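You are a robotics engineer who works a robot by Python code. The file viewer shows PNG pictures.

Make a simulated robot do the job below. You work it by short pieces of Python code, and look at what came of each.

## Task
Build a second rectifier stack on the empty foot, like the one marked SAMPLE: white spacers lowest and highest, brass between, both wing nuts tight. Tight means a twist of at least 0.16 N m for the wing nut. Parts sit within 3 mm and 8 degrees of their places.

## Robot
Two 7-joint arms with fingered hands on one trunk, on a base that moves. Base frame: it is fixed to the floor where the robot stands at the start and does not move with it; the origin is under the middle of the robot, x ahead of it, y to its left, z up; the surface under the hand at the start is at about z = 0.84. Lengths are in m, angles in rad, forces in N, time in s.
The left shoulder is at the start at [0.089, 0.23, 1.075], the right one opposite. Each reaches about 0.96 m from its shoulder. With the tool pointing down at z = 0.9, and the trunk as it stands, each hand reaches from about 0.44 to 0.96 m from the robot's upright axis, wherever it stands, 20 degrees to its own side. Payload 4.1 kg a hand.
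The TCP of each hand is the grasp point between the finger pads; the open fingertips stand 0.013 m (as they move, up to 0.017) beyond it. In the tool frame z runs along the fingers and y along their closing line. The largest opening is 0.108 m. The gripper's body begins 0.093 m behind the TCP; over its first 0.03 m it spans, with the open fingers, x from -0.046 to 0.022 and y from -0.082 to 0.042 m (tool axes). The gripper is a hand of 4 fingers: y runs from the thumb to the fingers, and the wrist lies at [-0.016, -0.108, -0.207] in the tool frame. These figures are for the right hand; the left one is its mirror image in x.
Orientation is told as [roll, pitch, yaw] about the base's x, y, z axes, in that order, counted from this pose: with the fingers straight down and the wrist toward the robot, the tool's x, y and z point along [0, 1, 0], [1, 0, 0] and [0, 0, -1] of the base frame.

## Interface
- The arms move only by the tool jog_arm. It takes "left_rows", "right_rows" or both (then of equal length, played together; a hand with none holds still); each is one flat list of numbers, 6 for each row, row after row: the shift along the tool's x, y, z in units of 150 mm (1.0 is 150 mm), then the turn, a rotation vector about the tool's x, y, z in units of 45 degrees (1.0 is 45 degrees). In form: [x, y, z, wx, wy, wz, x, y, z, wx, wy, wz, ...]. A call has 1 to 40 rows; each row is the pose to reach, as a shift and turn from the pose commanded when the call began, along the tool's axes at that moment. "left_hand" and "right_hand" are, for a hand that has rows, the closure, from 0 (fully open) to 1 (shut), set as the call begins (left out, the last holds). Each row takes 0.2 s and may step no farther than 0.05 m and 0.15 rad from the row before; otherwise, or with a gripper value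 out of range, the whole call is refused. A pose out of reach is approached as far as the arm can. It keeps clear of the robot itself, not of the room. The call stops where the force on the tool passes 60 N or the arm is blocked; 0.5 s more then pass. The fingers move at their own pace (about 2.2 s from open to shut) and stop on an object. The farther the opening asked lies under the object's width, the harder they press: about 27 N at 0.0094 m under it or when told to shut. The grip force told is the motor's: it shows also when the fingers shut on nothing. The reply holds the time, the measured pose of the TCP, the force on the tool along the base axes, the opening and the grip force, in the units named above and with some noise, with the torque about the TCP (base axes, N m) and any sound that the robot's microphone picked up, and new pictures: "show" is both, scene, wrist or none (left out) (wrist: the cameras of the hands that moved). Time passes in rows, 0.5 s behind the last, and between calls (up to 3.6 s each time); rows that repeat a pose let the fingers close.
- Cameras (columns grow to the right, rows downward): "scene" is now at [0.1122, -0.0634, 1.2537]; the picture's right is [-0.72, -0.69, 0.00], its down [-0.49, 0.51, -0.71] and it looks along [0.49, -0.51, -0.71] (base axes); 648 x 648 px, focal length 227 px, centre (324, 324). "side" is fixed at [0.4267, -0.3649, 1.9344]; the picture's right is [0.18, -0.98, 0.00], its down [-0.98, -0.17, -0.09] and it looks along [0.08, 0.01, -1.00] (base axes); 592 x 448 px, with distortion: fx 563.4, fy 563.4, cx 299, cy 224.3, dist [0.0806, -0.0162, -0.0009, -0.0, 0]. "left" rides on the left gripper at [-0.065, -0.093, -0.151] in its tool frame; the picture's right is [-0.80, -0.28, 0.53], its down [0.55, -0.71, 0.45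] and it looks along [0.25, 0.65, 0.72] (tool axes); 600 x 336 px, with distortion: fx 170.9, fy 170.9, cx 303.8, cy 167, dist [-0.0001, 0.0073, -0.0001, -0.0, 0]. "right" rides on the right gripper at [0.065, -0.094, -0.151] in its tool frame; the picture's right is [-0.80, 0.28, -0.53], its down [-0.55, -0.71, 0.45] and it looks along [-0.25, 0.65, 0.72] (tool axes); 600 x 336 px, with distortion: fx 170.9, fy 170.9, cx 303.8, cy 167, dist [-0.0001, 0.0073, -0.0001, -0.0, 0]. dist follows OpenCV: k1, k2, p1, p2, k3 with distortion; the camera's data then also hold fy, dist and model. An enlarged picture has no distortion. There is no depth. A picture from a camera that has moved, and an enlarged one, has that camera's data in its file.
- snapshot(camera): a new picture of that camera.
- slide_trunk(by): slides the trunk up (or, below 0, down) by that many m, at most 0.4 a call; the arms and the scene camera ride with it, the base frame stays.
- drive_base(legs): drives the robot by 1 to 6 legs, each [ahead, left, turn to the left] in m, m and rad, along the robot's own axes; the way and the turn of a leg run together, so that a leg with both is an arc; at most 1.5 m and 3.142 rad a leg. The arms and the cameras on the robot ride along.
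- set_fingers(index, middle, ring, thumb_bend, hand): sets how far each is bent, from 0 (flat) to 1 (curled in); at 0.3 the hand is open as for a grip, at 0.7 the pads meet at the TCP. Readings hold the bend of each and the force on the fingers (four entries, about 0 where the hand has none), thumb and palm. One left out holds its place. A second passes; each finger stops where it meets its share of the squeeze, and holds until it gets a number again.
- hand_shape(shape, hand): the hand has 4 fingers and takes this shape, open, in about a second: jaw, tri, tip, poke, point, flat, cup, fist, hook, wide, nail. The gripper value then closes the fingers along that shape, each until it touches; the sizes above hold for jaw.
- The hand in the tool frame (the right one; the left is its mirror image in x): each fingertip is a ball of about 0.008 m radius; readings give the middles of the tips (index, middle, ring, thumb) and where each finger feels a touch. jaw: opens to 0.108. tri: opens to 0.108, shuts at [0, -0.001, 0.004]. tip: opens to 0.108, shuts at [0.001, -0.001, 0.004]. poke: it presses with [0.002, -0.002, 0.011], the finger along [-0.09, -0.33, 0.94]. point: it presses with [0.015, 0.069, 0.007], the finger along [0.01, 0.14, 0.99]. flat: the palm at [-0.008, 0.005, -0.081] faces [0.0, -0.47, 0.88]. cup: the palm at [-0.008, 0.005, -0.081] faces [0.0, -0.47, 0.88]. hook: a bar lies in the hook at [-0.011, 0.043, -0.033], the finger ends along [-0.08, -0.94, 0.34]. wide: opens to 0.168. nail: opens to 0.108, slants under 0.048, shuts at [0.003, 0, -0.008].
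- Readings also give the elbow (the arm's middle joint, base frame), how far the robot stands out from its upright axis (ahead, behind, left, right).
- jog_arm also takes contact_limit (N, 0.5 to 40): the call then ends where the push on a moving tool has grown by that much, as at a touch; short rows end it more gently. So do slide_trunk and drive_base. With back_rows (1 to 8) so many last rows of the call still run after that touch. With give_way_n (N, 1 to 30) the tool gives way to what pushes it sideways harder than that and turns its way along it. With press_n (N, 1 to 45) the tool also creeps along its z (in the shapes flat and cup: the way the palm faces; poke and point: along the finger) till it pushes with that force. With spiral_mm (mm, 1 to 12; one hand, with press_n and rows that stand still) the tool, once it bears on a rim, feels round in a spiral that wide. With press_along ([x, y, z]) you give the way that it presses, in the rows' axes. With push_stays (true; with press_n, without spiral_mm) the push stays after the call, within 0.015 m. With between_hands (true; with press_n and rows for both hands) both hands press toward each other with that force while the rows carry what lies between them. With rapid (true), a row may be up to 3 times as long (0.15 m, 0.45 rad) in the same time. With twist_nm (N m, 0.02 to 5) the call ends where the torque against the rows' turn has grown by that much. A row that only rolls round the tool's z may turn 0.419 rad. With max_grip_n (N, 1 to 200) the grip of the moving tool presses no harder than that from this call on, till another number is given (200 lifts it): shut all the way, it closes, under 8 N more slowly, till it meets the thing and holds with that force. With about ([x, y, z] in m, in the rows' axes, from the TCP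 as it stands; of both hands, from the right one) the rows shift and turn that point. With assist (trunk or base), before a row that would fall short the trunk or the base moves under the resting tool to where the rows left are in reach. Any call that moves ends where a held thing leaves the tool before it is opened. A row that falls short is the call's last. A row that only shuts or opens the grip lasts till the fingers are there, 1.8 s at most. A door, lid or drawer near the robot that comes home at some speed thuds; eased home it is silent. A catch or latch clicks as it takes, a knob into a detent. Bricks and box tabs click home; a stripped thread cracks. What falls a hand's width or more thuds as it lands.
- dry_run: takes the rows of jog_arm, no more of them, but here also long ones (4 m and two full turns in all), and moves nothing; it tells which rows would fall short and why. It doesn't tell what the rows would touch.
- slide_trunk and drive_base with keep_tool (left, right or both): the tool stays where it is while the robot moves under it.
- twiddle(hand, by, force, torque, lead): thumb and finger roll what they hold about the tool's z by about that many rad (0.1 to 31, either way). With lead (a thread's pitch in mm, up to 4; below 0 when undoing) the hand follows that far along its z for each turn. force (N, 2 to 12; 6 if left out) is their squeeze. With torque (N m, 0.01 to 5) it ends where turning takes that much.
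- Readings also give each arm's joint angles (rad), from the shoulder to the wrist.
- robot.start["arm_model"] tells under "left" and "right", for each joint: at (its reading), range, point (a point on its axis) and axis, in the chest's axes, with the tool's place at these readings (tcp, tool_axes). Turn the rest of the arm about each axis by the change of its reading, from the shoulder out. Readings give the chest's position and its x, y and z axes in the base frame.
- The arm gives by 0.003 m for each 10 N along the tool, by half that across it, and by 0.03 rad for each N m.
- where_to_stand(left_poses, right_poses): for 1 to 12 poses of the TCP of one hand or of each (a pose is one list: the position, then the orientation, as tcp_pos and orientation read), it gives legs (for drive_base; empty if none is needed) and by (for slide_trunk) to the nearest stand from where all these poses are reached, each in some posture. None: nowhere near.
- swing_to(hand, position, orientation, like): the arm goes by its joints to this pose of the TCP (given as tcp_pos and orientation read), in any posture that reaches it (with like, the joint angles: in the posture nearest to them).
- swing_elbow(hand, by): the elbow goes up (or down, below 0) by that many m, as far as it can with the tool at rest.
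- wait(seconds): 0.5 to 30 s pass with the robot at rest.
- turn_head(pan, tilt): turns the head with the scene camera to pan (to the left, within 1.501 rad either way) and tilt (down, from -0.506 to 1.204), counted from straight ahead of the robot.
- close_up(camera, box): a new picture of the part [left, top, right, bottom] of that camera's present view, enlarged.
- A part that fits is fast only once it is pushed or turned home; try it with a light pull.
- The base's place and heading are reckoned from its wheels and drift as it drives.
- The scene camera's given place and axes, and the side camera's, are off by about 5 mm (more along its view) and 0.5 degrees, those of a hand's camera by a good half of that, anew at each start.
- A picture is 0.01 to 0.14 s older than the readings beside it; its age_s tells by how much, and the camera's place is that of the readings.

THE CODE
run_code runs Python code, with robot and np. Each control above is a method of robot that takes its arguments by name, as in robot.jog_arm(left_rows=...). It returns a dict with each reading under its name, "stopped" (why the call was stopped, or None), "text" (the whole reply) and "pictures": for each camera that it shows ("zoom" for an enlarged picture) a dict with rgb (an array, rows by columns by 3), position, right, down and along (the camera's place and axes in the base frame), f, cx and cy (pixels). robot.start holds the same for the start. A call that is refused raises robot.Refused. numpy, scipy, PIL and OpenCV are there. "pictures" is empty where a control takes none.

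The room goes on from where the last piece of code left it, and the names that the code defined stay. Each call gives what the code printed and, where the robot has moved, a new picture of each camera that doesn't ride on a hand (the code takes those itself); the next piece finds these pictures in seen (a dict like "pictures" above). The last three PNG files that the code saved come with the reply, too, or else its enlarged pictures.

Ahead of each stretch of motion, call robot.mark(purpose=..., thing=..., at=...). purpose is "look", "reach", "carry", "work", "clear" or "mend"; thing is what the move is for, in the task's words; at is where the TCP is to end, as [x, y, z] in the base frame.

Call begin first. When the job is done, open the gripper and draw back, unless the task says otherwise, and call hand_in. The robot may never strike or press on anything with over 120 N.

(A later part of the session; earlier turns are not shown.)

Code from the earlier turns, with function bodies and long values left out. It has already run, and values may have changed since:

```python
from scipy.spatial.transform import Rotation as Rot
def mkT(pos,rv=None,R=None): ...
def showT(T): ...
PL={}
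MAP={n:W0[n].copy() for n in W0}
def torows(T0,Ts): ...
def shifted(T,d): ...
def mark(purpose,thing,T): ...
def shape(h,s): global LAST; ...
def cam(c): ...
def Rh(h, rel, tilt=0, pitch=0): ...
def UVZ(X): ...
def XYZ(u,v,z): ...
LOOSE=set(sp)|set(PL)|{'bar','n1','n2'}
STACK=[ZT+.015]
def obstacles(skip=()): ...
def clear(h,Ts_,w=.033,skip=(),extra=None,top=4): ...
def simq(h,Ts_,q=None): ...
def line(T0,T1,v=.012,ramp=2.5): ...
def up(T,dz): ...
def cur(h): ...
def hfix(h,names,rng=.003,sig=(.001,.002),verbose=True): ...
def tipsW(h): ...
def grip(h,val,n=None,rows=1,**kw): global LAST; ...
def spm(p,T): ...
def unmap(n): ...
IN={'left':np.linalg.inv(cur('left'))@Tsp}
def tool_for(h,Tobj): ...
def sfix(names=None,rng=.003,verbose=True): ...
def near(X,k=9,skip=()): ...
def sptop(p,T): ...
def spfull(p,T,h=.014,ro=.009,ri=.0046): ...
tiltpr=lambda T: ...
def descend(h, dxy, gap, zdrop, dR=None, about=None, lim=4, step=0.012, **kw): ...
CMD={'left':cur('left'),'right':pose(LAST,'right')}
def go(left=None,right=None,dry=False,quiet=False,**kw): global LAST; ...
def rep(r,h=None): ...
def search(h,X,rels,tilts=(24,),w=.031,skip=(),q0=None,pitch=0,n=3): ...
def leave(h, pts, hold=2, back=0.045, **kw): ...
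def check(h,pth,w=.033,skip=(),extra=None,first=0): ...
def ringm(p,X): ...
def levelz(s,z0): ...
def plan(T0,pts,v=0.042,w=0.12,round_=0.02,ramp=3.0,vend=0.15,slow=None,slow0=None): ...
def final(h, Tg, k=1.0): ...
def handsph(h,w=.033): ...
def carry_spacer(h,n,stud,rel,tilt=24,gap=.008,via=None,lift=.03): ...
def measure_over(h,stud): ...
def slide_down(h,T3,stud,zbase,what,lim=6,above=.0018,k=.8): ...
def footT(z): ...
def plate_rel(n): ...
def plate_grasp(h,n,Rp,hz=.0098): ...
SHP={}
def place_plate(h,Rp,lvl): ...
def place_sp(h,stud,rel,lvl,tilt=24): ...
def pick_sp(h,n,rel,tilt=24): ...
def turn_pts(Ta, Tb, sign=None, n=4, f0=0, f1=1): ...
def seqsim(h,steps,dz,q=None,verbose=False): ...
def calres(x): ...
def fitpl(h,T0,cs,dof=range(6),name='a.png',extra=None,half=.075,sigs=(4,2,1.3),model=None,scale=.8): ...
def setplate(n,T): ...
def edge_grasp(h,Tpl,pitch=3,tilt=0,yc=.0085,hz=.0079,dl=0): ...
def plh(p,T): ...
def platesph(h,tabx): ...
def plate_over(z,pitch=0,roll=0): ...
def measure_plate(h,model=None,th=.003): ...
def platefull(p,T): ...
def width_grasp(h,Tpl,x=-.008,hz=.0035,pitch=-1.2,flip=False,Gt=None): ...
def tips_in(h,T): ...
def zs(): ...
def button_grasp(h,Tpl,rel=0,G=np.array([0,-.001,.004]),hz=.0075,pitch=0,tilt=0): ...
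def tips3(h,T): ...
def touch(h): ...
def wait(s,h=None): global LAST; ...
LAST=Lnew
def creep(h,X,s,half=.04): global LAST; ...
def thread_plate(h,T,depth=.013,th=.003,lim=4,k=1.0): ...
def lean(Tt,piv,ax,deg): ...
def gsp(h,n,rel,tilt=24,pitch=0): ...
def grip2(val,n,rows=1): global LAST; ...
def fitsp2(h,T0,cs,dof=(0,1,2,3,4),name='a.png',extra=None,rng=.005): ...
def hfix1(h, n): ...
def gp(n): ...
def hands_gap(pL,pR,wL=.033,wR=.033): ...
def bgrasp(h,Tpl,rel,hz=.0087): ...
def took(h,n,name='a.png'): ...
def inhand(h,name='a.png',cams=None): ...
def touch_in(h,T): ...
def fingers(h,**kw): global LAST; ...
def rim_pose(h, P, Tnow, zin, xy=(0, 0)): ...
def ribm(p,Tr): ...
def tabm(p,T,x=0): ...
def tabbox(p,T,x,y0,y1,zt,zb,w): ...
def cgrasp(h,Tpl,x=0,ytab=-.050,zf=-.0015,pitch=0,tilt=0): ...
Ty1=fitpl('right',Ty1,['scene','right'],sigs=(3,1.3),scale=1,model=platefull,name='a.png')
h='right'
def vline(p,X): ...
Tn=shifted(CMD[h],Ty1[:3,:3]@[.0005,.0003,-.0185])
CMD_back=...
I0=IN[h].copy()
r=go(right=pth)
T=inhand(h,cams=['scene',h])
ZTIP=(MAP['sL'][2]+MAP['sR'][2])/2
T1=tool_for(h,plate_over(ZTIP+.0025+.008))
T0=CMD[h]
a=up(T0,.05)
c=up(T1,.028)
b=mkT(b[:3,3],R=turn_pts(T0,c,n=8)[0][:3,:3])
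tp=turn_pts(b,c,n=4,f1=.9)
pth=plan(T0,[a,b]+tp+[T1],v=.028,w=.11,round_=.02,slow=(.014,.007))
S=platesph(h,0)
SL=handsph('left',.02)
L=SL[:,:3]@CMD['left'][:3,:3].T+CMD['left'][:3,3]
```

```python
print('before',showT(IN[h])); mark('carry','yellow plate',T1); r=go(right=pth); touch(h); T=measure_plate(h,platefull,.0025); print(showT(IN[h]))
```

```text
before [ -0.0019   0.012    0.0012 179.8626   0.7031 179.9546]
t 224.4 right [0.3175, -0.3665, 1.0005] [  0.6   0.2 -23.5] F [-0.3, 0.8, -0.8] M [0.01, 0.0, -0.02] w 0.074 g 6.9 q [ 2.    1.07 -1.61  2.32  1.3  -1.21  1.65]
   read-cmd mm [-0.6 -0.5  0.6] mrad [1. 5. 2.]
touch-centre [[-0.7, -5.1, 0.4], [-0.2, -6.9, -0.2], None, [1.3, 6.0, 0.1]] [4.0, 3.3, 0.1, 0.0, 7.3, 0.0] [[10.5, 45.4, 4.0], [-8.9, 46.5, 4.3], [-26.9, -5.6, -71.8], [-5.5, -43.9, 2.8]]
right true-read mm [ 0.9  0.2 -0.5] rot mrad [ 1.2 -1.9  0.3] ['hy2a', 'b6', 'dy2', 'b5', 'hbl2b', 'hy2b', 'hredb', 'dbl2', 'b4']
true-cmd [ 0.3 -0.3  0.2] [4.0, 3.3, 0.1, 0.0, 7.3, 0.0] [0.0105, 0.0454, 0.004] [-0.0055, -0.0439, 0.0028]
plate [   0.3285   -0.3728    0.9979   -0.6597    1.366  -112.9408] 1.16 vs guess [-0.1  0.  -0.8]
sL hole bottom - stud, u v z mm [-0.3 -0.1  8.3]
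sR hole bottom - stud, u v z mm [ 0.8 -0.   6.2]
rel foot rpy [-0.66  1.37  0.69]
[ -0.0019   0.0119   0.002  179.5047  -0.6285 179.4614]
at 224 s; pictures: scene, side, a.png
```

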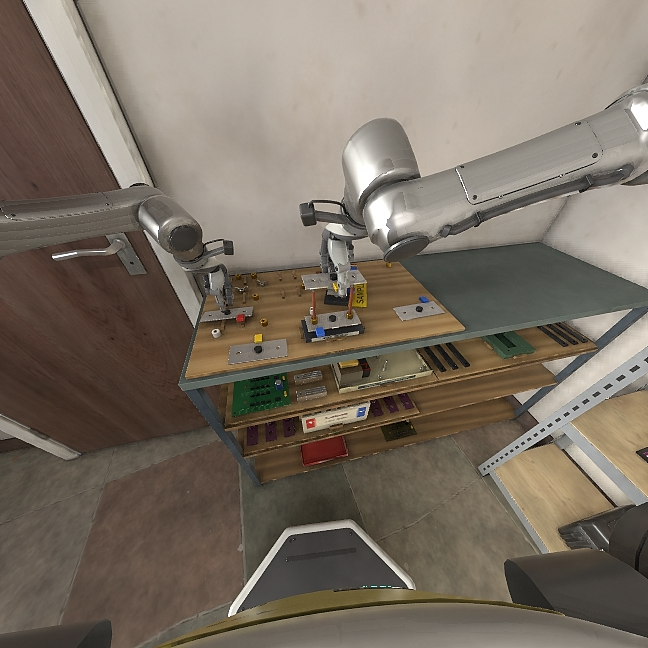

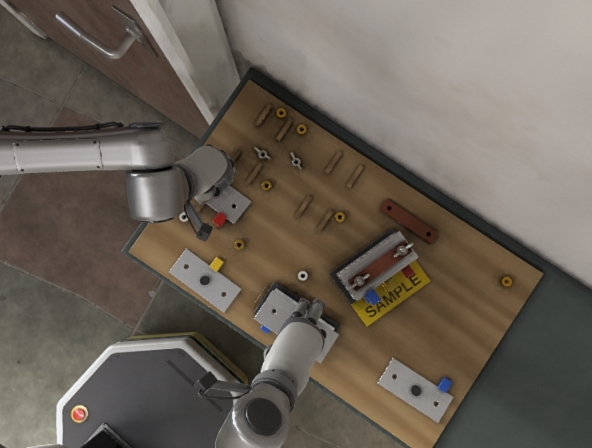

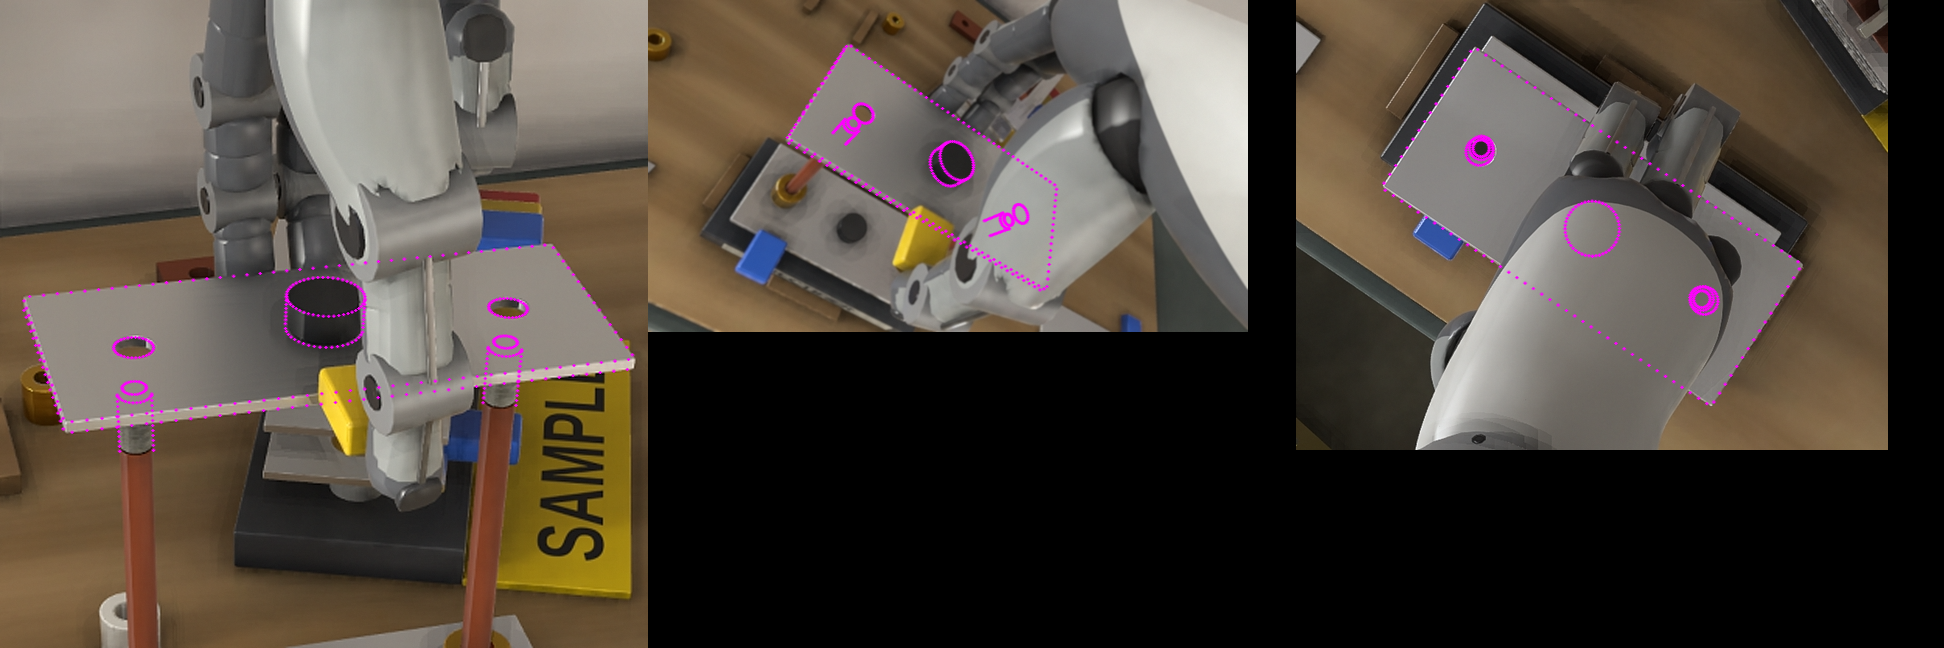

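```python
def place_plate(h,T,above=.001,th=.0025):
    pth=thread_plate(h,T,th=th); seat=STACK[-1]+.014+th
    ztop=ZTIP-.013+th; D=ztop-seat-above; n=max(1,int(D/.012)+1)
    return pth+[up(pth[-1],-z) for z in np.linspace(0,D,n+1)[1:]],seat
pth,seat=place_plate(h,T); print(seat,simq(h,pth)[1],clear(h,[shifted(p_,(cur(h)-CMD[h])[:3,3]) for p_ in pth],.075,['y1']))
mark('carry','yellow plate',pth[-1]); r=go(right=pth,contact_limit=4); touch(h); T=measure_plate(h,platefull,.0025); print(showT(IN[h]))
```

```text
0.8974 q [ 1.83  0.99 -1.73  2.38  0.97 -1.23  1.84] margin 0.13(j4) err 0.0000 dq 0.04 elb [ 0.24 -0.54  1.21] [('sR', (1.7, 12)), ('stack', (4.9, 12)), ('sL', (17.1, 12)), ('foot', (23.3, 12))]
t 229.3 right [0.3169, -0.3653, 0.9009] [ -0.6  -0.8 -24.3] F [-0.7, -0.9, -0.7] M [0.04, 0.01, 0.01] w 0.0734 g 6.6 q [ 1.84  0.98 -1.74  2.38  0.97 -1.23  1.84]
   read-cmd mm [-1.   0.3  0.7] mrad [0. 0. 1.]
touch-centre [[-0.8, -4.9, 0.5], [0.1, -6.3, -0.1], None, [1.4, 6.4, 0.1]] [3.8, 3.1, 0.0, 0.1, 7.0, 0.1] [[10.5, 45.4, 4.0], [-8.9, 46.5, 4.3], [-26.9, -5.6, -71.8], [-5.5, -43.9, 2.8]]
right true-read mm [ 1.1  0.2 -0.7] rot mrad [ 0.1 -3.2  0. ] ['w3', 'hy2a', 'b6', 'dy2', 'b5', 'hbl2b', 'hy2b', 'hredb', 'dbl2', 'b4']
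true-cmd [0.  0.5 0.1] [3.8, 3.1, 0.0, 0.1, 7.0, 0.1] [0.0105, 0.0454, 0.004] [-0.0055, -0.0439, 0.0028]
plate [   0.328    -0.3717    0.8983   -0.0855   -0.3647 -113.8813] 1.21 vs guess [-0.   0.  -0.1]
sL hole bottom - stud, u v z mm [ -0.4   0.6 -92.7]
sR hole bottom - stud, u v z mm [ -0.8   0.6 -92.1]
rel foot rpy [-0.09 -0.36 -0.25]
[ -0.0019   0.0118   0.0021 179.2138  -0.138  179.6661]
at 229 s; pictures: scene, side, a.png
```

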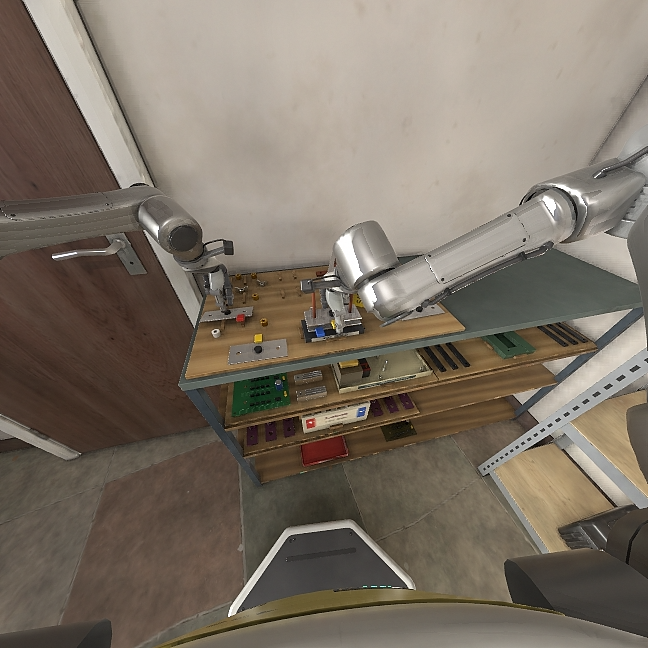

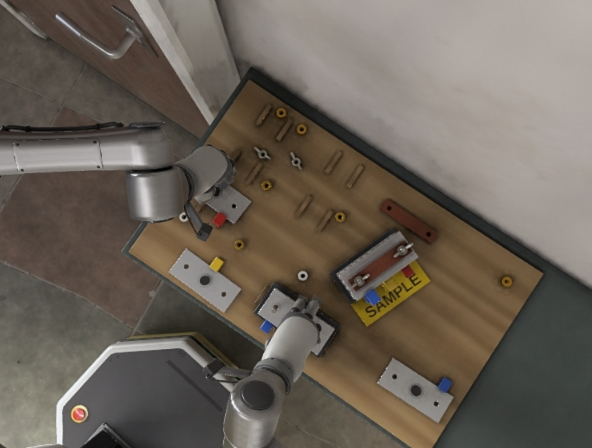

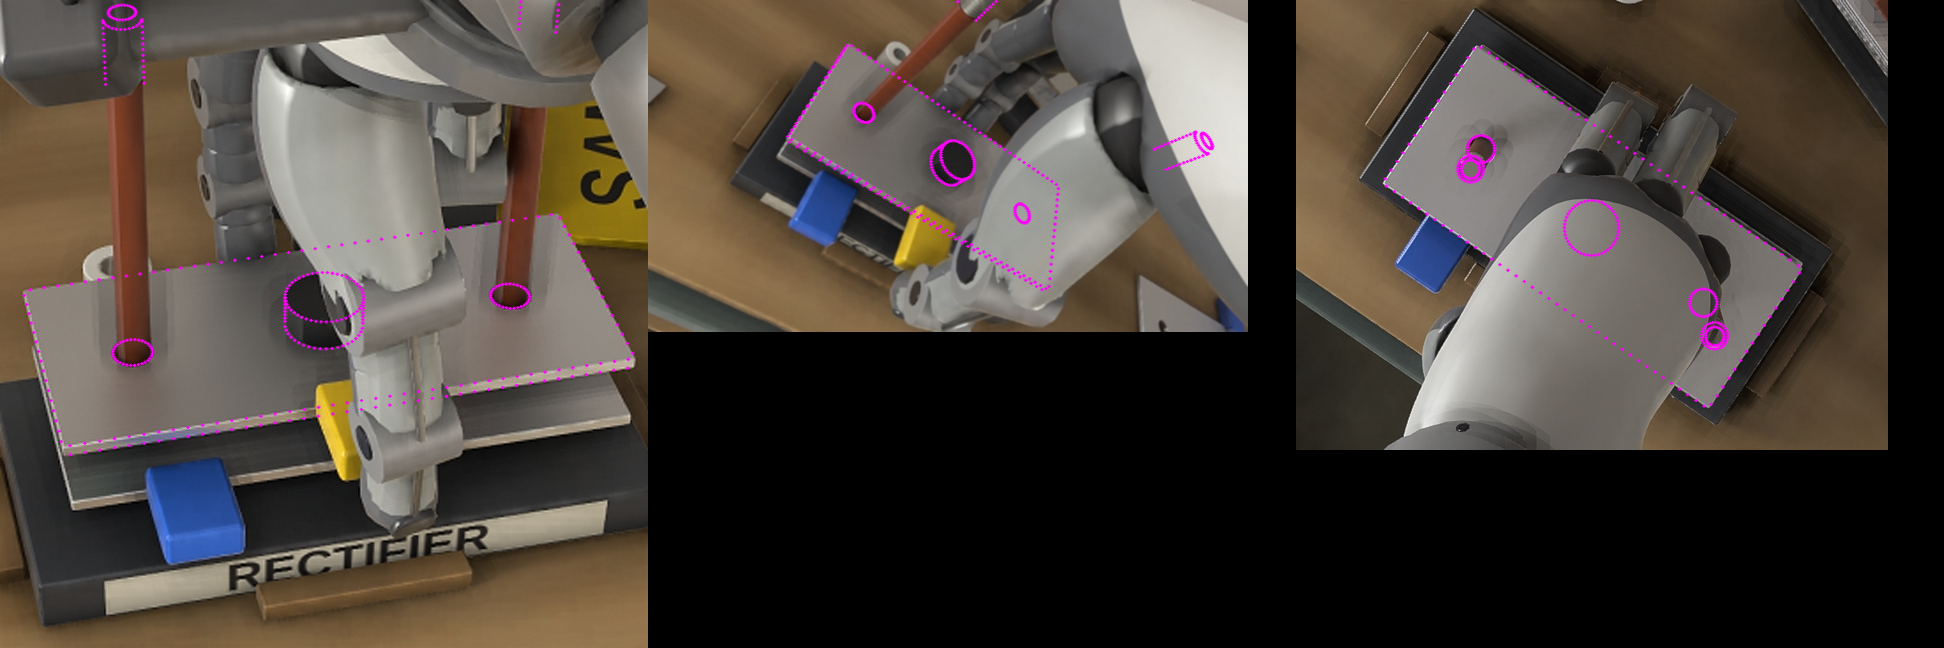

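```python
STACK.append(.8974); PLACED=['bl1','y1']
TgR=gsp('right','b8',-20); HR=up(TgR,.065); T0=CMD['right']; a=up(shifted(T0,-footT(0)[:3,0]*.002),.115)
b=mkT(XYZ(.50,-.37,1.03),R=turn_pts(a,HR,n=3)[0][:3,:3]); c=up(HR,.045); c[:3,3]+=XYZ(-.03,.01,0)-XYZ(0,0,0)
pR=[T0.copy()]*2+plan(T0,[a,b,c,HR],v=.04,round_=.025,slow0=(.015,.015),slow=(.015,.02)); check('right',pR,w=.085,skip=['stack']); print(clear('right',[HR],.108))
hfix('left',near(PL['red'][:3,3],12),.003); P=fitpl('left',PL['red'],['scene','left'],sigs=(3,1.3),scale=1,model=platefull,name='b.png'); setplate('red',P)
e=(cur('left')-CMD['left'])[:3,3]; G=rim_pose('left',P,cur('left'),.0135,(.0005,-.0003)); print(np.round((G-cur('left'))[:3,3]*1e3,1))
pL=plan(CMD['left'],[shifted(G,-e+P[:3,2]*.008),shifted(G,-e)],v=.002,round_=.004); print(len(pL),len(pR))
mark('reach','red plate',G); r=go(left=pL,right=pR,right_hand=.22); touch('left')
r=shape('right','tip'); SHP.pop('right',None)
sfix(verbose=False); Tc=fitpl('left',plate_over(STACK[-1]),['scene','side'],sigs=(3,1.3),name='a.png',model=platefull)
```

```text
right 21 q [ 1.59  0.97 -1.57  1.09  1.72 -0.72  0.84] margin 0.13(j4) err 0.0000 dq 0.16 elb [ 0.25 -0.55  1.13]
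    [('sR', (1.8, 0)), ('wall', (15.8, 40)), ('sL', (16.9, 0)), ('foot', (23.4, 0)), ('sample', (36.7, 15))]
[('wall', (5.0, 0)), ('table', (68.0, 0)), ('b8', (73.4, 0)), ('sample', (135.6, 0))]
left true-read mm [ 1.1 -0.4  0.9] rot mrad [-0.1  0.6 -1. ] ['hredb', 'w1', 'b4', 'b6', 'b1', 'b2']
plate [   0.5382   -0.1743    0.859   -11.3024   -0.3587 -115.8262] 1.49 vs guess [-0.  -0.2 -0. ]
[ -1.7   0.5 -13.1]
10 21
t 235.5 left [0.5399, -0.1755, 0.872] [ -0.6  11.5 -26.2] F [-0.9, -0.8, 1.1] M [0.02, 0.01, 0.0] w 0.0224 g 0.1 q [ 1.57  1.13 -1.44  1.62 -1.72  1.2  -2.18]
   read-cmd mm [-1.4  0.5 -0.6] mrad [-2.  4.  0.]
t 235.5 right [0.47, -0.751, 0.9303] [ 24.4  -0.2 -43.7] F [0.0, -0.4, -0.9] M [-0.01, 0.02, 0.02] w 0.0843 g 0.0 q [ 1.57  0.97 -1.54  1.09  1.69 -0.72  0.84]
   read-cmd mm [ 0.2 -1.   0. ] mrad [ 2. -8. -1.]
touch-centre [None, None, None, [-4.1, -2.5, 10.6]] [0.2, 0.0, 0.1, 0.0, 0.6, 0.0] [[-8.3, 16.7, 3.6], [9.9, 17.1, 3.9], [26.8, -8.1, -60.4], [1.3, -18.6, 2.5]]
right tip [0.3, 0.92, 0.95, 0.31] [[0.0, 0.061, 0.0031], [-0.0097, -0.0039, -0.0502], [-0.0272, -0.008, -0.0597], [-0.007, -0.0605, 0.0019]] 0.1049
plate [   0.3281   -0.3713    0.8977   -0.0279   -0.1666 -113.6738] 1.88 vs guess [-0.1  1.2  0.3]
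at 236 s; pictures: scene, side, b.png, a.png
```

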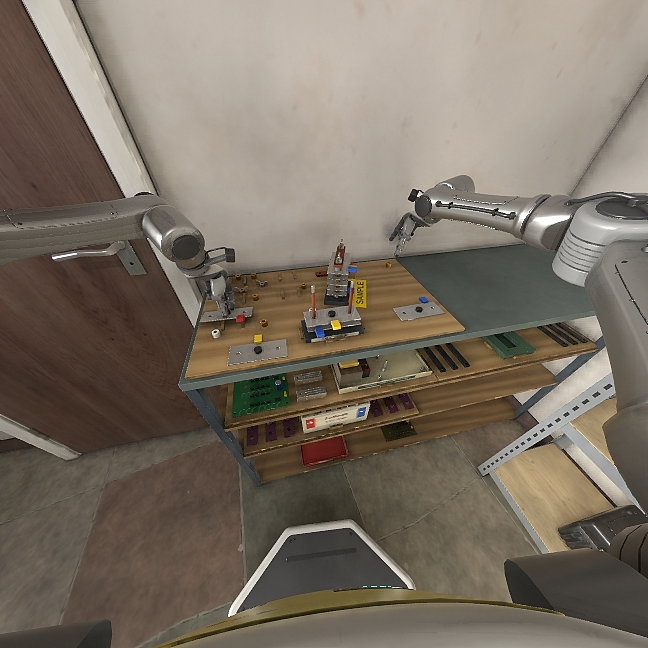

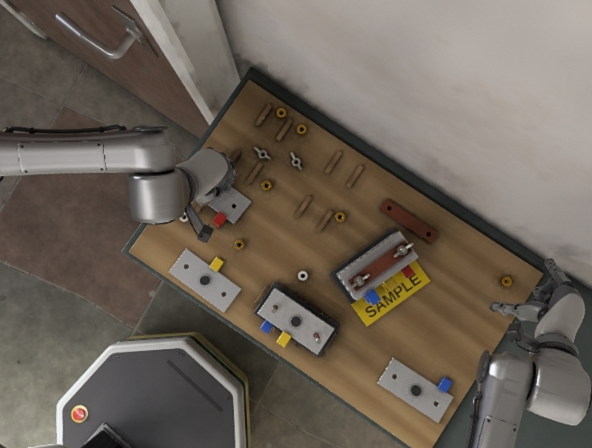

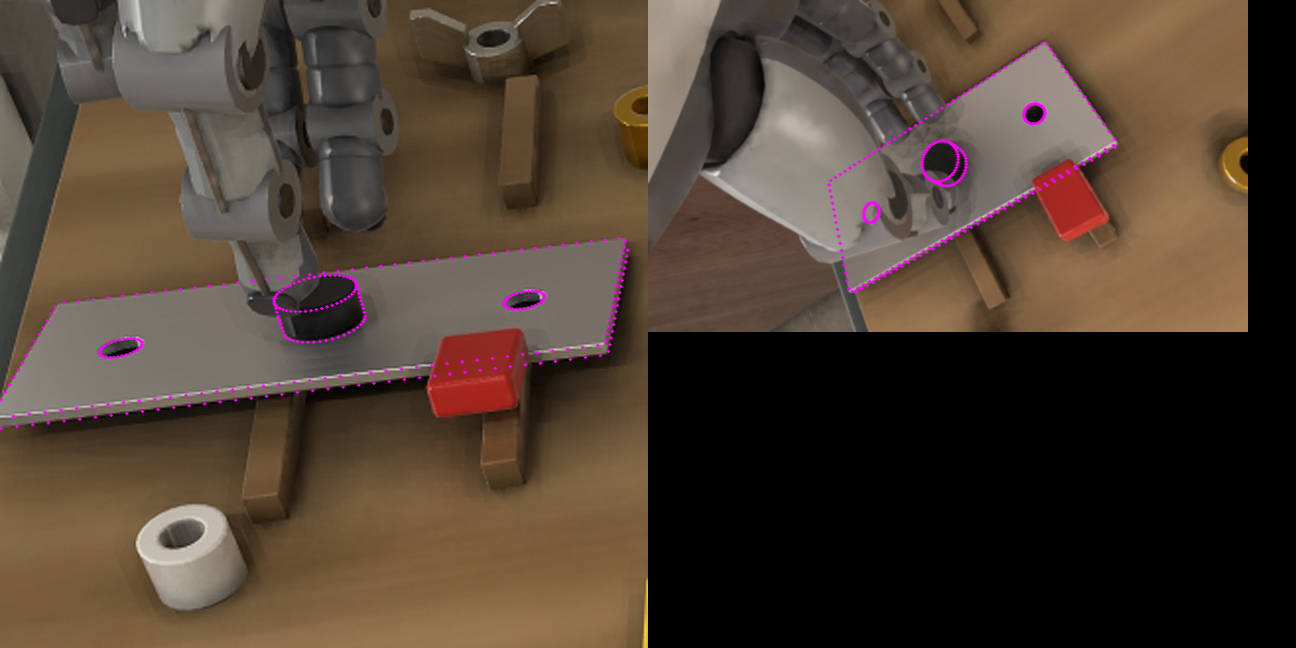

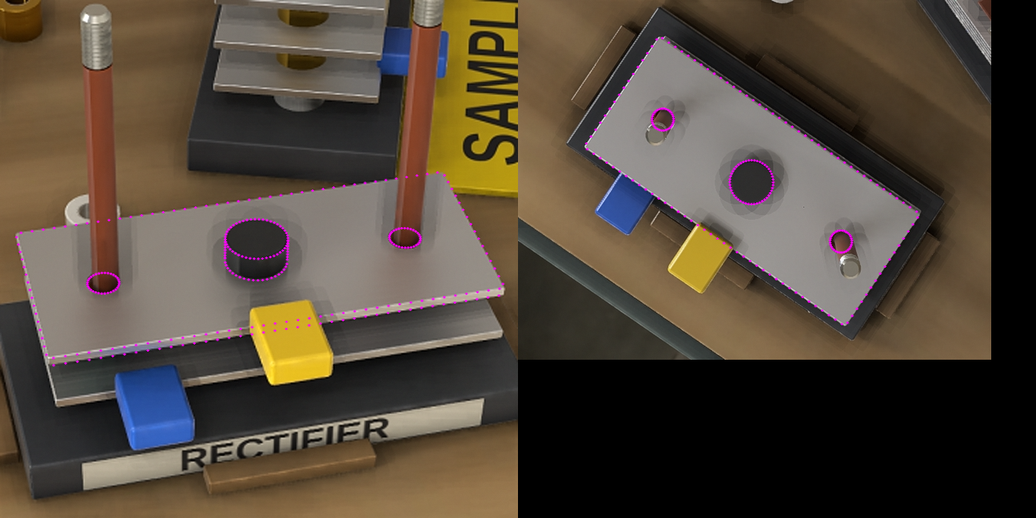

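```python
h='left'; hfix(h,near(P[:3,3],12),.003,verbose=False); P=fitpl(h,P,['scene',h],sigs=(3,1.3),scale=1,model=platefull,name='b.png')
e=(cur(h)-CMD[h])[:3,3]; Irel=np.linalg.inv(cur(h))@P; print(showT(Irel))
yaw=np.arctan2(P[1,0],P[0,0]); u0,v0,_=UVZ(P[:3,3])[0]; roll0=showT(P)[3]; pth=[]
for s in[.001,.003,.006,.009,.012,.015,.019,.023,.027,.030,.0315]:
    ro=roll0*max(0,1-s/.013); zb=.008-(.012-s)*np.sin(np.radians(-ro))
    pth.append(shifted(mkT(XYZ(u0-s,v0-.008*s/.0315,P[2,3]+zb-(.008-.012*np.sin(np.radians(-roll0)))),[np.radians(ro),0,yaw])@np.linalg.inv(Irel),-e))
SHP[h]='tip'; check(h,pth,w=.022,skip=['red'])
mark('carry','red plate',pth[-1]); r=go(left=pth,press_n=2.); touch(h)
unmap('red'); IN[h]=Irel; T=inhand(h); print(UVZ(T[:3,3])); setplate('red',T); LOOSE.add('red')
```

```text
plate [   0.5383   -0.174     0.8592  -11.0298   -0.4905 -115.9674] 1.4 vs guess [0.1 0.2 0.2]
[   0.0006   -0.0002    0.0126 -179.6045   -0.1107  179.8428]
left 11 q [ 1.59  1.19 -1.44  1.91 -1.97  1.2  -1.88] margin 0.61(j4) err 0.0000 dq 0.14 elb [0.31 0.37 1.15]
    [('ribs', (4.5, 0)), ('table', (8.9, 0)), ('w1', (18.6, 20)), ('y2', (61.9, 20)), ('b4', (66.1, 0))]
Traceback (most recent call last):
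  File "code157", line 8, in <module>
    mark('carry','red plate',pth[-1]); r=go(left=pth,press_n=2.); touch(h)
                                         ~~^^^^^^^^^^^^^^^^^^^^^
  File "code57", line 8, in go
    r=robot.jog_arm(**a,**kw); LAST=r; LOG.append({k:v for k,v in r.items() if k!='pictures'}); HD.clear()
Refused: row 1 steps farther than a row can; nothing moved
at 236 s; pictures: scene, side, b.png
```

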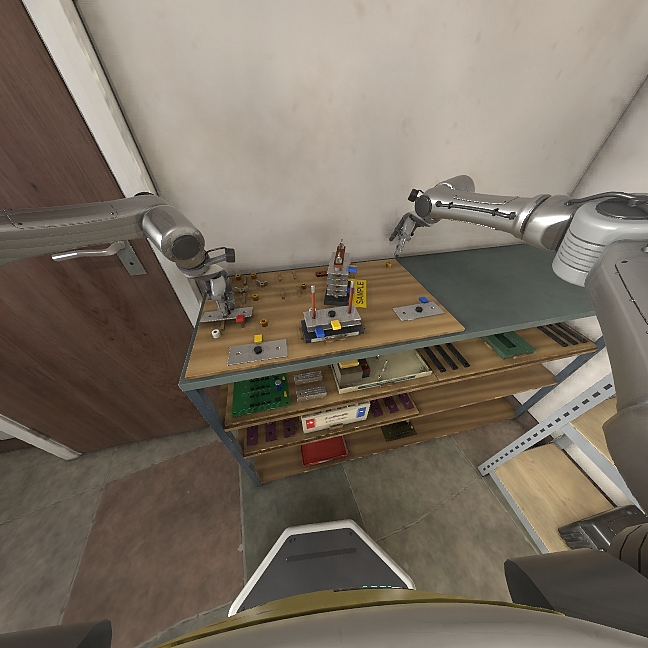

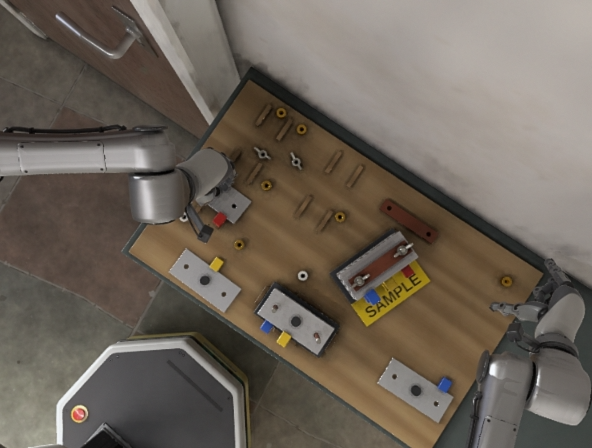

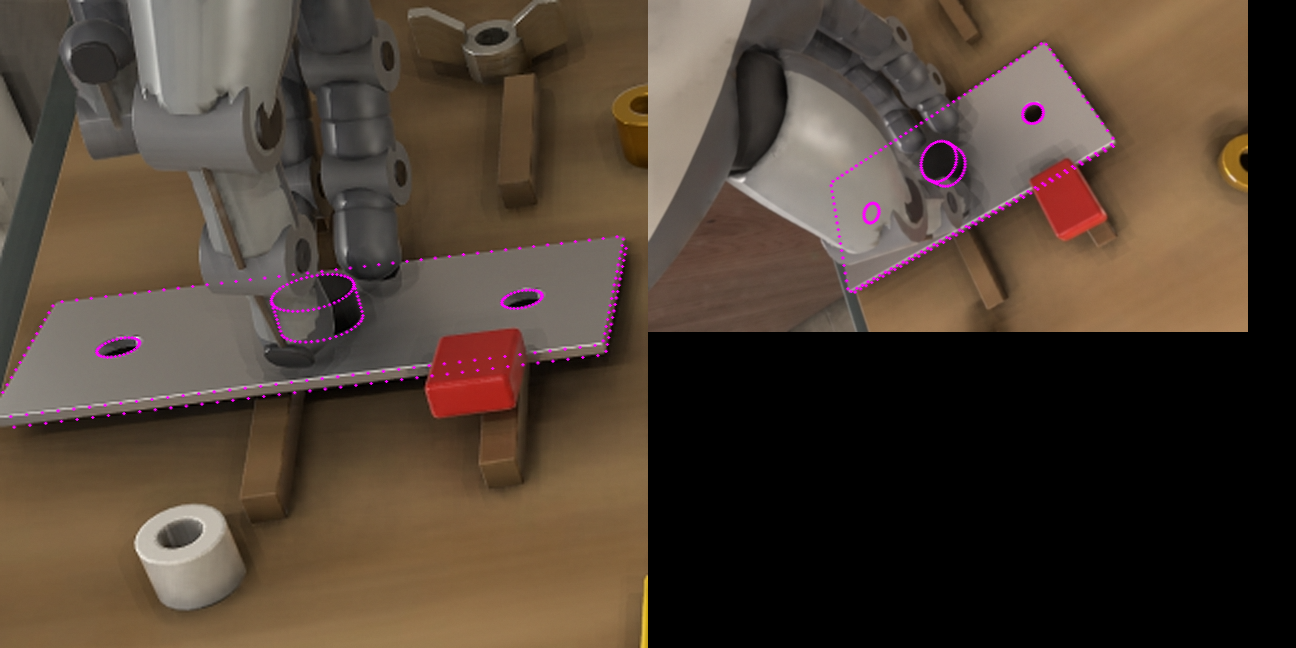

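```python
print(np.round(np.array(torows(CMD[h],pth)).reshape(-1,6)*[150,150,150,45,45,45],1)); print(showT(P),roll0,yaw)
```

```text
[[  1.2  -2.5  -0.1  -6.4  -6.9   0.9]
 [  0.3  -4.7  -0.3  -7.1  -5.7   0.7]
 [ -1.   -8.   -0.4  -8.3  -3.9   0.5]
 [ -2.3 -11.2  -0.2  -9.4  -2.1   0.2]
 [ -3.6 -14.4   0.3 -10.5  -0.3   0. ]
 [ -4.6 -17.4   0.9 -10.9   0.3  -0. ]
 [ -5.8 -21.3   1.7 -10.9   0.3  -0. ]
 [ -7.  -25.1   2.4 -10.9   0.3  -0. ]
 [ -8.2 -29.    3.2 -10.9   0.3  -0. ]
 [ -9.  -31.9   3.8 -10.9   0.3  -0. ]
 [ -9.5 -33.4   4.1 -10.9   0.3  -0. ]]
[   0.5383   -0.174     0.8592  -11.0298   -0.4905 -115.9674] -11.029773378904206 -2.024012310175371
at 236 s; pictures: none, as the robot has not moved
```

```python
def eT(p,ro,pi,ya): return mkT(p,R=Rot.from_euler('xyz',[ro,pi,ya],degrees=True).as_matrix())
pth=[]
for s in[.001,.003,.006,.009,.012,.015,.019,.023,.027,.030,.0315]:
    ro=roll0*max(0,1-s/.013); zb=.008-(.012-s)*np.sin(np.radians(-ro))
    pth.append(shifted(eT(XYZ(u0-s,v0-.008*s/.0315,P[2,3]+zb-(.008-.012*np.sin(np.radians(-roll0)))),ro,0,np.degrees(yaw))@np.linalg.inv(Irel),-e))
print(np.round(np.array(torows(CMD[h],pth)).reshape(-1,6)*[150,150,150,45,45,45],1)[[0,1,5,-1]])
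mark('carry','red plate',pth[-1]); r=go(left=pth,press_n=2.); touch(h)
unmap('red'); IN[h]=Irel; T=inhand(h); print(UVZ(T[:3,3])); setplate('red',T); LOOSE.add('red')
```

```text
[[ -0.4  -1.2  -0.1  -0.7   0.3  -0.1]
 [ -1.   -3.7  -0.4  -2.4   0.3  -0.1]
 [ -4.6 -17.4   0.9 -10.9   0.3  -0. ]
 [ -9.5 -33.4   4.1 -10.9   0.3  -0. ]]
t 238.9 left [0.5076, -0.1689, 0.8753] [ -0.5   0.5 -26. ] F [0.5, 0.4, 2.6] M [-0.03, -0.07, 0.01] w 0.0213 g 0.1 q [ 1.58  1.19 -1.44  1.9  -1.97  1.19 -1.88]
   read-cmd mm [0. 0. 0.] mrad [0. 0. 0.]
touch-centre [[-0.8, -0.8, 7.1], [-2.7, -4.8, 2.2], None, None] [3.2, 1.2, 0.1, 0.0, 0.1, 0.0] [[-8.7, 18.4, 5.1], [8.8, 18.8, 4.1], [26.8, -8.1, -60.4], [1.3, -18.2, 3.0]]
touch-centre [[-0.8, -0.8, 7.1], [-2.7, -4.8, 2.2], None, None] [3.2, 1.2, 0.1, 0.0, 0.1, 0.0] [[-8.7, 18.4, 5.1], [8.8, 18.8, 4.1], [26.8, -8.1, -60.4], [1.3, -18.2, 3.0]]
plate [   0.5131   -0.1711    0.8606    0.1894    0.1671 -108.3248] 1.35 vs guess [ 6.1 -2.8 -0.8]
tips in plate [[10.9, 10.6, 8.3], [-6.4, 13.4, 9.1], [-3.9, -24.3, 10.6]] IN [   0.0008    0.0065    0.0134 -179.4012   -0.4508  172.2188]
[[0.5386 0.0489 0.8606]]
at 239 s; pictures: scene, side, a.png
```

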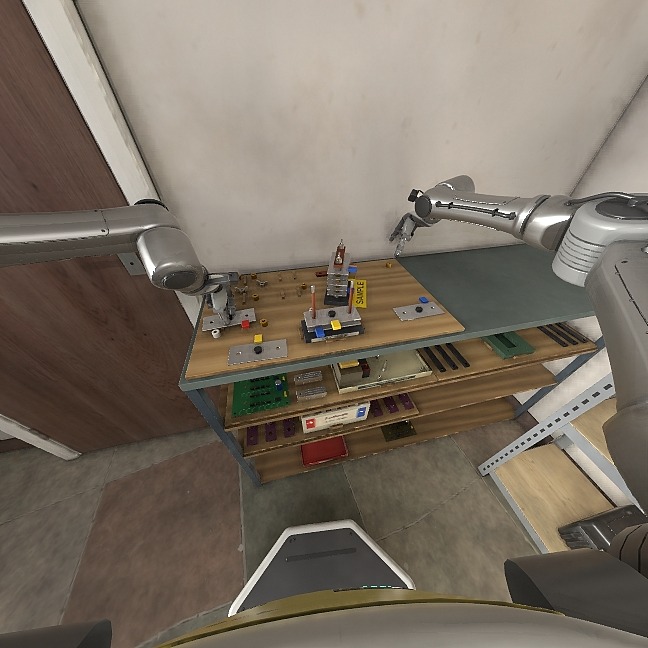

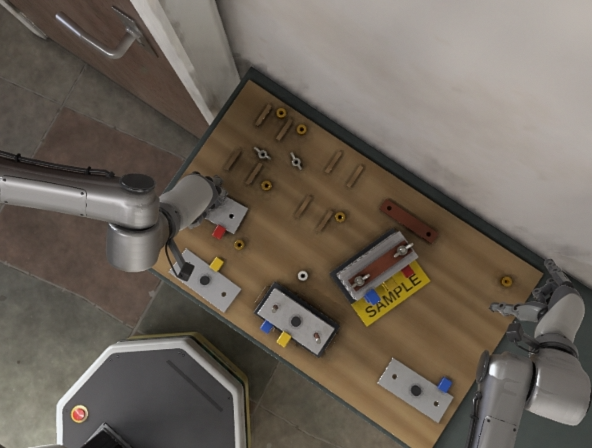

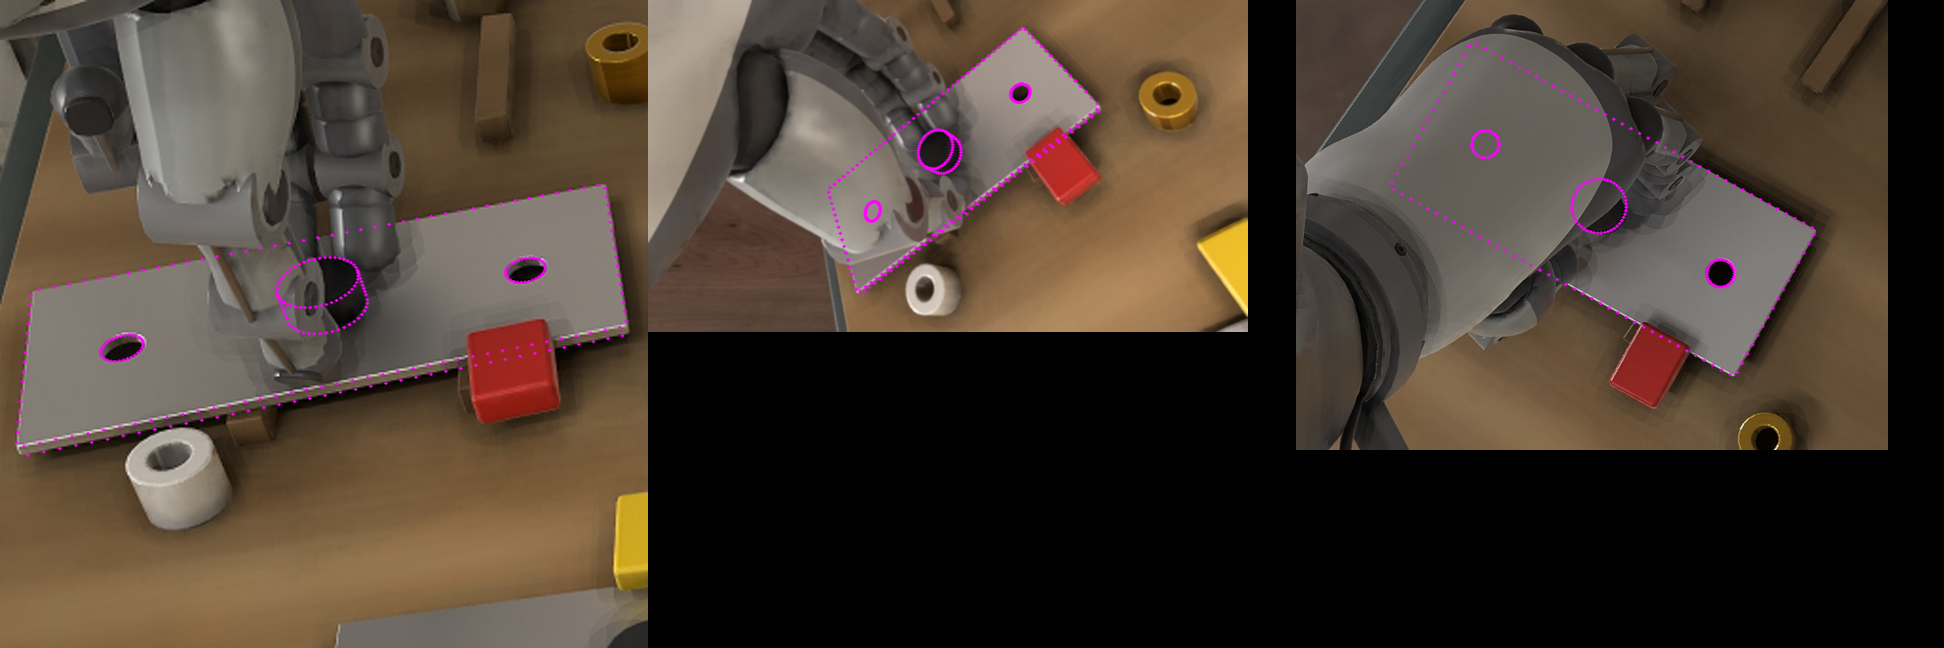

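```python
TgL=gsp('left','b6',-10); HL=up(TgL,.06); T0=CMD['left']; a=up(T0,.03)
pL=plan(T0,[a,up(turn_pts(a,HL,n=2)[0],.015),HL],v=.02,w=.07,round_=.02,slow0=(.008,.008)); check('left',pL,w=.022,first=2); print(clear('left',[HL],.108),clear('left',[TgL],.033,['b6']))
hfix1('right','b8'); GR=final('right',TgR,1); print(np.round((GR-TgR)[:3,3]*1e3,1))
pR=plan(CMD['right'],[up(GR,.04),up(GR,.012)],v=.007,round_=.01); print(len(pL),len(pR))
mark('reach','brass spacer',GR); r=go(left=pL,right=pR,right_hand=.70)
r=shape('left','tip'); SHP.pop('left',None)
def center_on(h,n,Tg):
    # target from the hand camera's view of the spacer and the tips as they read
    hfix1(h,n); return final(h,Tg,1)
GR=center_on('right','b8',TgR); print(np.round((GR-CMD['right'])[:3,3]*1e3,1),LAST['right_fingertips'])
```

```text
left 12 q [ 1.51  1.22 -1.3   1.93 -1.79  0.89 -1.88] margin 0.59(j4) err 0.0000 dq 0.06 elb [0.3  0.39 1.14]
    [('red', (14.1, 0)), ('ribs', (26.1, 0)), ('w1', (29.7, 0)), ('table', (32.4, 0)), ('b6', (49.7, 18))]
[('y2', (55.1, 0)), ('red', (62.4, 0)), ('table', (63.0, 0)), ('b6', (69.6, 0))] [('table', (3.0, 0)), ('y2', (11.4, 0)), ('red', (17.3, 0)), ('ribs', (24.7, 0))]
spacer [ 0.4716 -0.7491  0.864   0.      0.      0.    ] 1.53 vs guess [ 0.9 -0.8  0. ]
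right true-read mm [-0.9  0.8  0. ]
[0.8 0.2 0.3]
12 11
t 241.7 left [0.4467, -0.2377, 0.9229] [-23.7  -0.2 -33.8] F [-0.5, 0.2, -0.2] M [0.02, -0.01, 0.0] w 0.0209 g 0.1 q [ 1.5   1.22 -1.28  1.92 -1.79  0.9  -1.88]
   read-cmd mm [-1.8  0.2 -2.4] mrad [ 2. -5. -3.]
t 241.7 right [0.47, -0.7498, 0.8772] [ 24.4  -0.1 -43.7] F [0.0, -1.1, -0.3] M [0.01, 0.02, 0.0] w 0.0323 g 0.0 q [ 1.53  0.95 -1.6   1.09  1.68 -0.63  0.87]
   read-cmd mm [-0.6 -0.  -0.3] mrad [ 4. -6. -1.]
left tip [0.32, 0.92, 0.95, 0.33] [[-0.0011, 0.0588, 0.0039], [0.0095, -0.0037, -0.0494], [0.0268, -0.0081, -0.0604], [0.0065, -0.0595, 0.0018]] 0.1022
spacer [ 0.4708 -0.7484  0.864   0.      0.      0.    ] 1.3 vs guess [ 0.1 -0.1  0. ]
right true-read mm [-0.1  0.1  0. ]
[ -0.1  -0.3 -11.9] [[-0.0008, 0.0232, 0.0034], [-0.0082, -0.0038, -0.0519], [-0.0272, -0.008, -0.0597], [-0.0022, -0.025, 0.0027]]
at 243 s; pictures: scene, side, c.png
```

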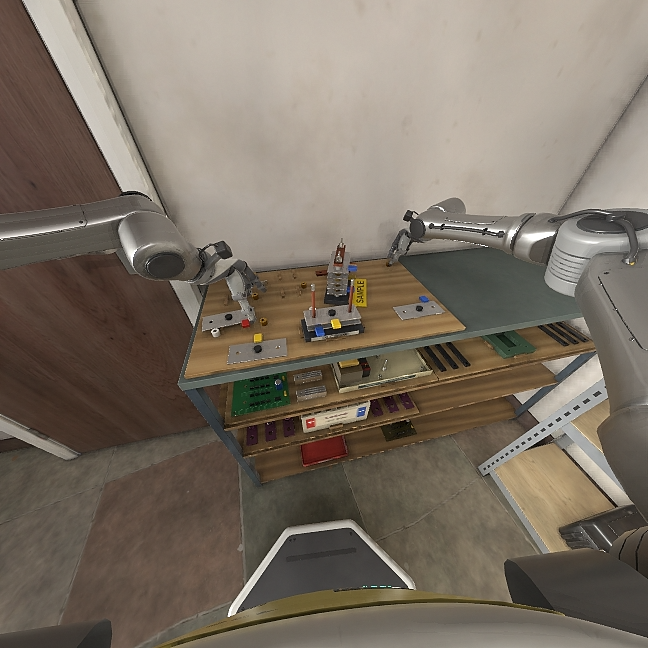

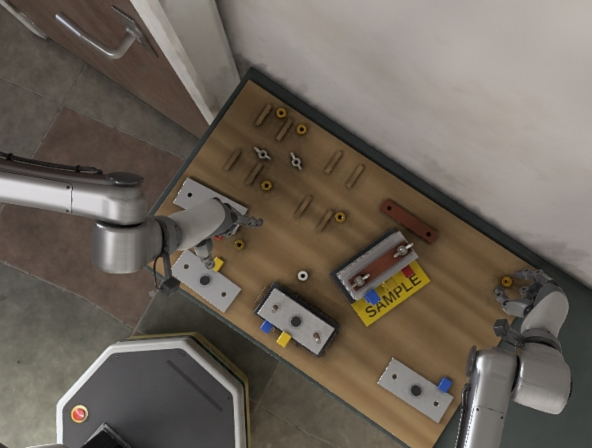

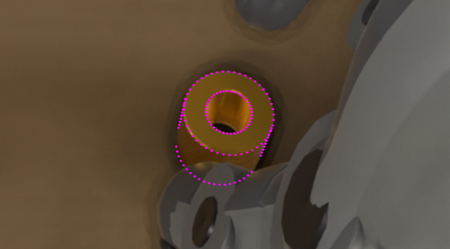

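```python
hfix('left',near(MAP['b6'],12),.003); GL=final('left',TgL,1)
pL=plan(CMD['left'],[up(GL,.04),up(GL,.012)],v=.007,round_=.01); pR=line(CMD['right'],up(GR,-.0004),.002); print(len(pL),len(pR))
r=go(left=pL,right=pR,left_hand=.70); touch('right')
h='right'; r=go(right=[CMD[h]]*4,right_hand=1.,max_grip_n=6.5); touch(h); off=took(h,'b8')
if abs(off[0])<.0022 and r['right_finger_force']>2.5:
    unmap('b8'); pth,Th=carry_spacer(h,'b8','sR',15,via=mkT(XYZ(.53,-.39,1.02),R=Rh(h,3,24))); print(hands_gap([CMD['left']],pth))
    I0=IN[h].copy(); mark('carry','brass spacer',Th); r=go(right=pth); touch(h); T3=measure_over(h,'sR'); print(showT(I0),showT(IN[h]))
```

```text
left true-read mm [-0.2  0.2 -0.3] rot mrad [ 0.1  1.1 -0.9] ['b6', 'dy2', 'hy2a', 'w1', 'w3', 'sL', 'b5']
10 9
t 245.0 left [0.4486, -0.2377, 0.8779] [-23.7  -0.2 -33.8] F [-0.3, -0.2, 0.0] M [-0.01, 0.04, -0.02] w 0.031 g 0.1 q [ 1.44  1.2  -1.32  1.93 -1.89  0.84 -1.83]
   read-cmd mm [-1.8  0.5 -2. ] mrad [ 2. -5. -3.]
t 245.0 right [0.4687, -0.7494, 0.8658] [ 24.4  -0.1 -43.7] F [0.8, 0.8, 0.8] M [0.01, -0.03, 0.02] w 0.0323 g 0.0 q [ 1.51  0.94 -1.6   1.1   1.66 -0.61  0.88]
   read-cmd mm [-1.8  0.7  0.6] mrad [ 4. -6. -1.]
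touch-centre [None, None, None, None] [0.1, 0.0, 0.0, 0.1, 0.0, 0.0] [[-0.8, 23.2, 3.4], [-8.2, -3.8, -51.9], [-27.2, -8.0, -59.7], [-2.2, -25.0, 2.7]]
t 247.3 right [0.4687, -0.7494, 0.8658] [ 24.4  -0.1 -43.7] F [-0.2, -1.1, 0.2] M [-0.03, 0.01, 0.01] w 0.015 g 6.3 q [ 1.51  0.94 -1.6   1.1   1.66 -0.61  0.88]
   read-cmd mm [-1.8  0.7  0.6] mrad [ 4. -6. -1.]
touch-centre [[-0.1, -5.4, -0.1], None, None, [-0.3, 7.2, -1.3]] [5.9, 0.0, 0.1, 0.0, 6.1, 0.0] [[2.0, 11.7, 3.6], [-8.6, -3.4, -60.5], [-27.1, -6.2, -69.1], [0.2, -17.4, 3.2]]
spacer [ 0.4694 -0.7467  0.8639  0.      0.      0.    ] 1.14 vs guess [ 1.1 -1.   0. ]
[  0.0015  -0.0014   0.0028 161.9129 -16.6723  48.9801] off pinch line [0.1 1.5 0. ] balls under top [0.5 1. ]
right 18 q [ 1.83  1.36 -1.54  2.22  1.63 -0.71  1.1 ] margin 0.29(j4) err 0.0000 dq 0.14 elb [ 0.13 -0.62  1.22]
    [('sR', (4.5, 28)), ('sample', (62.2, 16)), ('wall', (65.3, 0)), ('table', (67.8, 0)), ('sL', (76.9, 28))]
(216, 14)
t 252.1 right [0.3104, -0.4156, 1.0123] [24.4  0.1 -8.5] F [-0.3, 0.6, -0.3] M [0.01, 0.02, 0.03] w 0.0111 g 6.5 q [ 1.82  1.35 -1.52  2.21  1.63 -0.72  1.1 ]
   read-cmd mm [-0.8  0.8  0.2] mrad [ 7. -0.  2.]
touch-centre [[0.4, -5.9, 0.3], None, None, [0.5, 7.3, 0.9]] [5.9, 0.0, 0.0, 0.0, 5.9, 0.0] [[0.8, 12.8, 4.5], [-9.2, -3.2, -64.2], [-28.3, -3.9, -71.3], [-0.3, -16.2, 2.8]]
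right true-read mm [ 0.6 -0.3 -0.6] rot mrad [ 0.8 -0.6  1. ] ['sL', 'w3', 'hbl2b', 'hy2a', 'dbl2', 'b6', 'b5', 'dy2', 'hy2b']
true-cmd [-0.2  0.5 -0.4] [0.0008, 0.0128, 0.0045] [-0.0003, -0.0162, 0.0028]
spacer [ 0.3102 -0.4132  1.0109  1.2907  1.0727 35.1768] 1.2 vs guess [0.2 0.  1.1]
bore bottom - stud mm [-0.4  0.7  8.7]
[  0.0015  -0.0014   0.0028 161.9129 -16.6723  48.9801] [  0.002   -0.0011   0.0018 162.9519 -17.6454  49.3045]
at 252 s; pictures: scene, side, a.png
```

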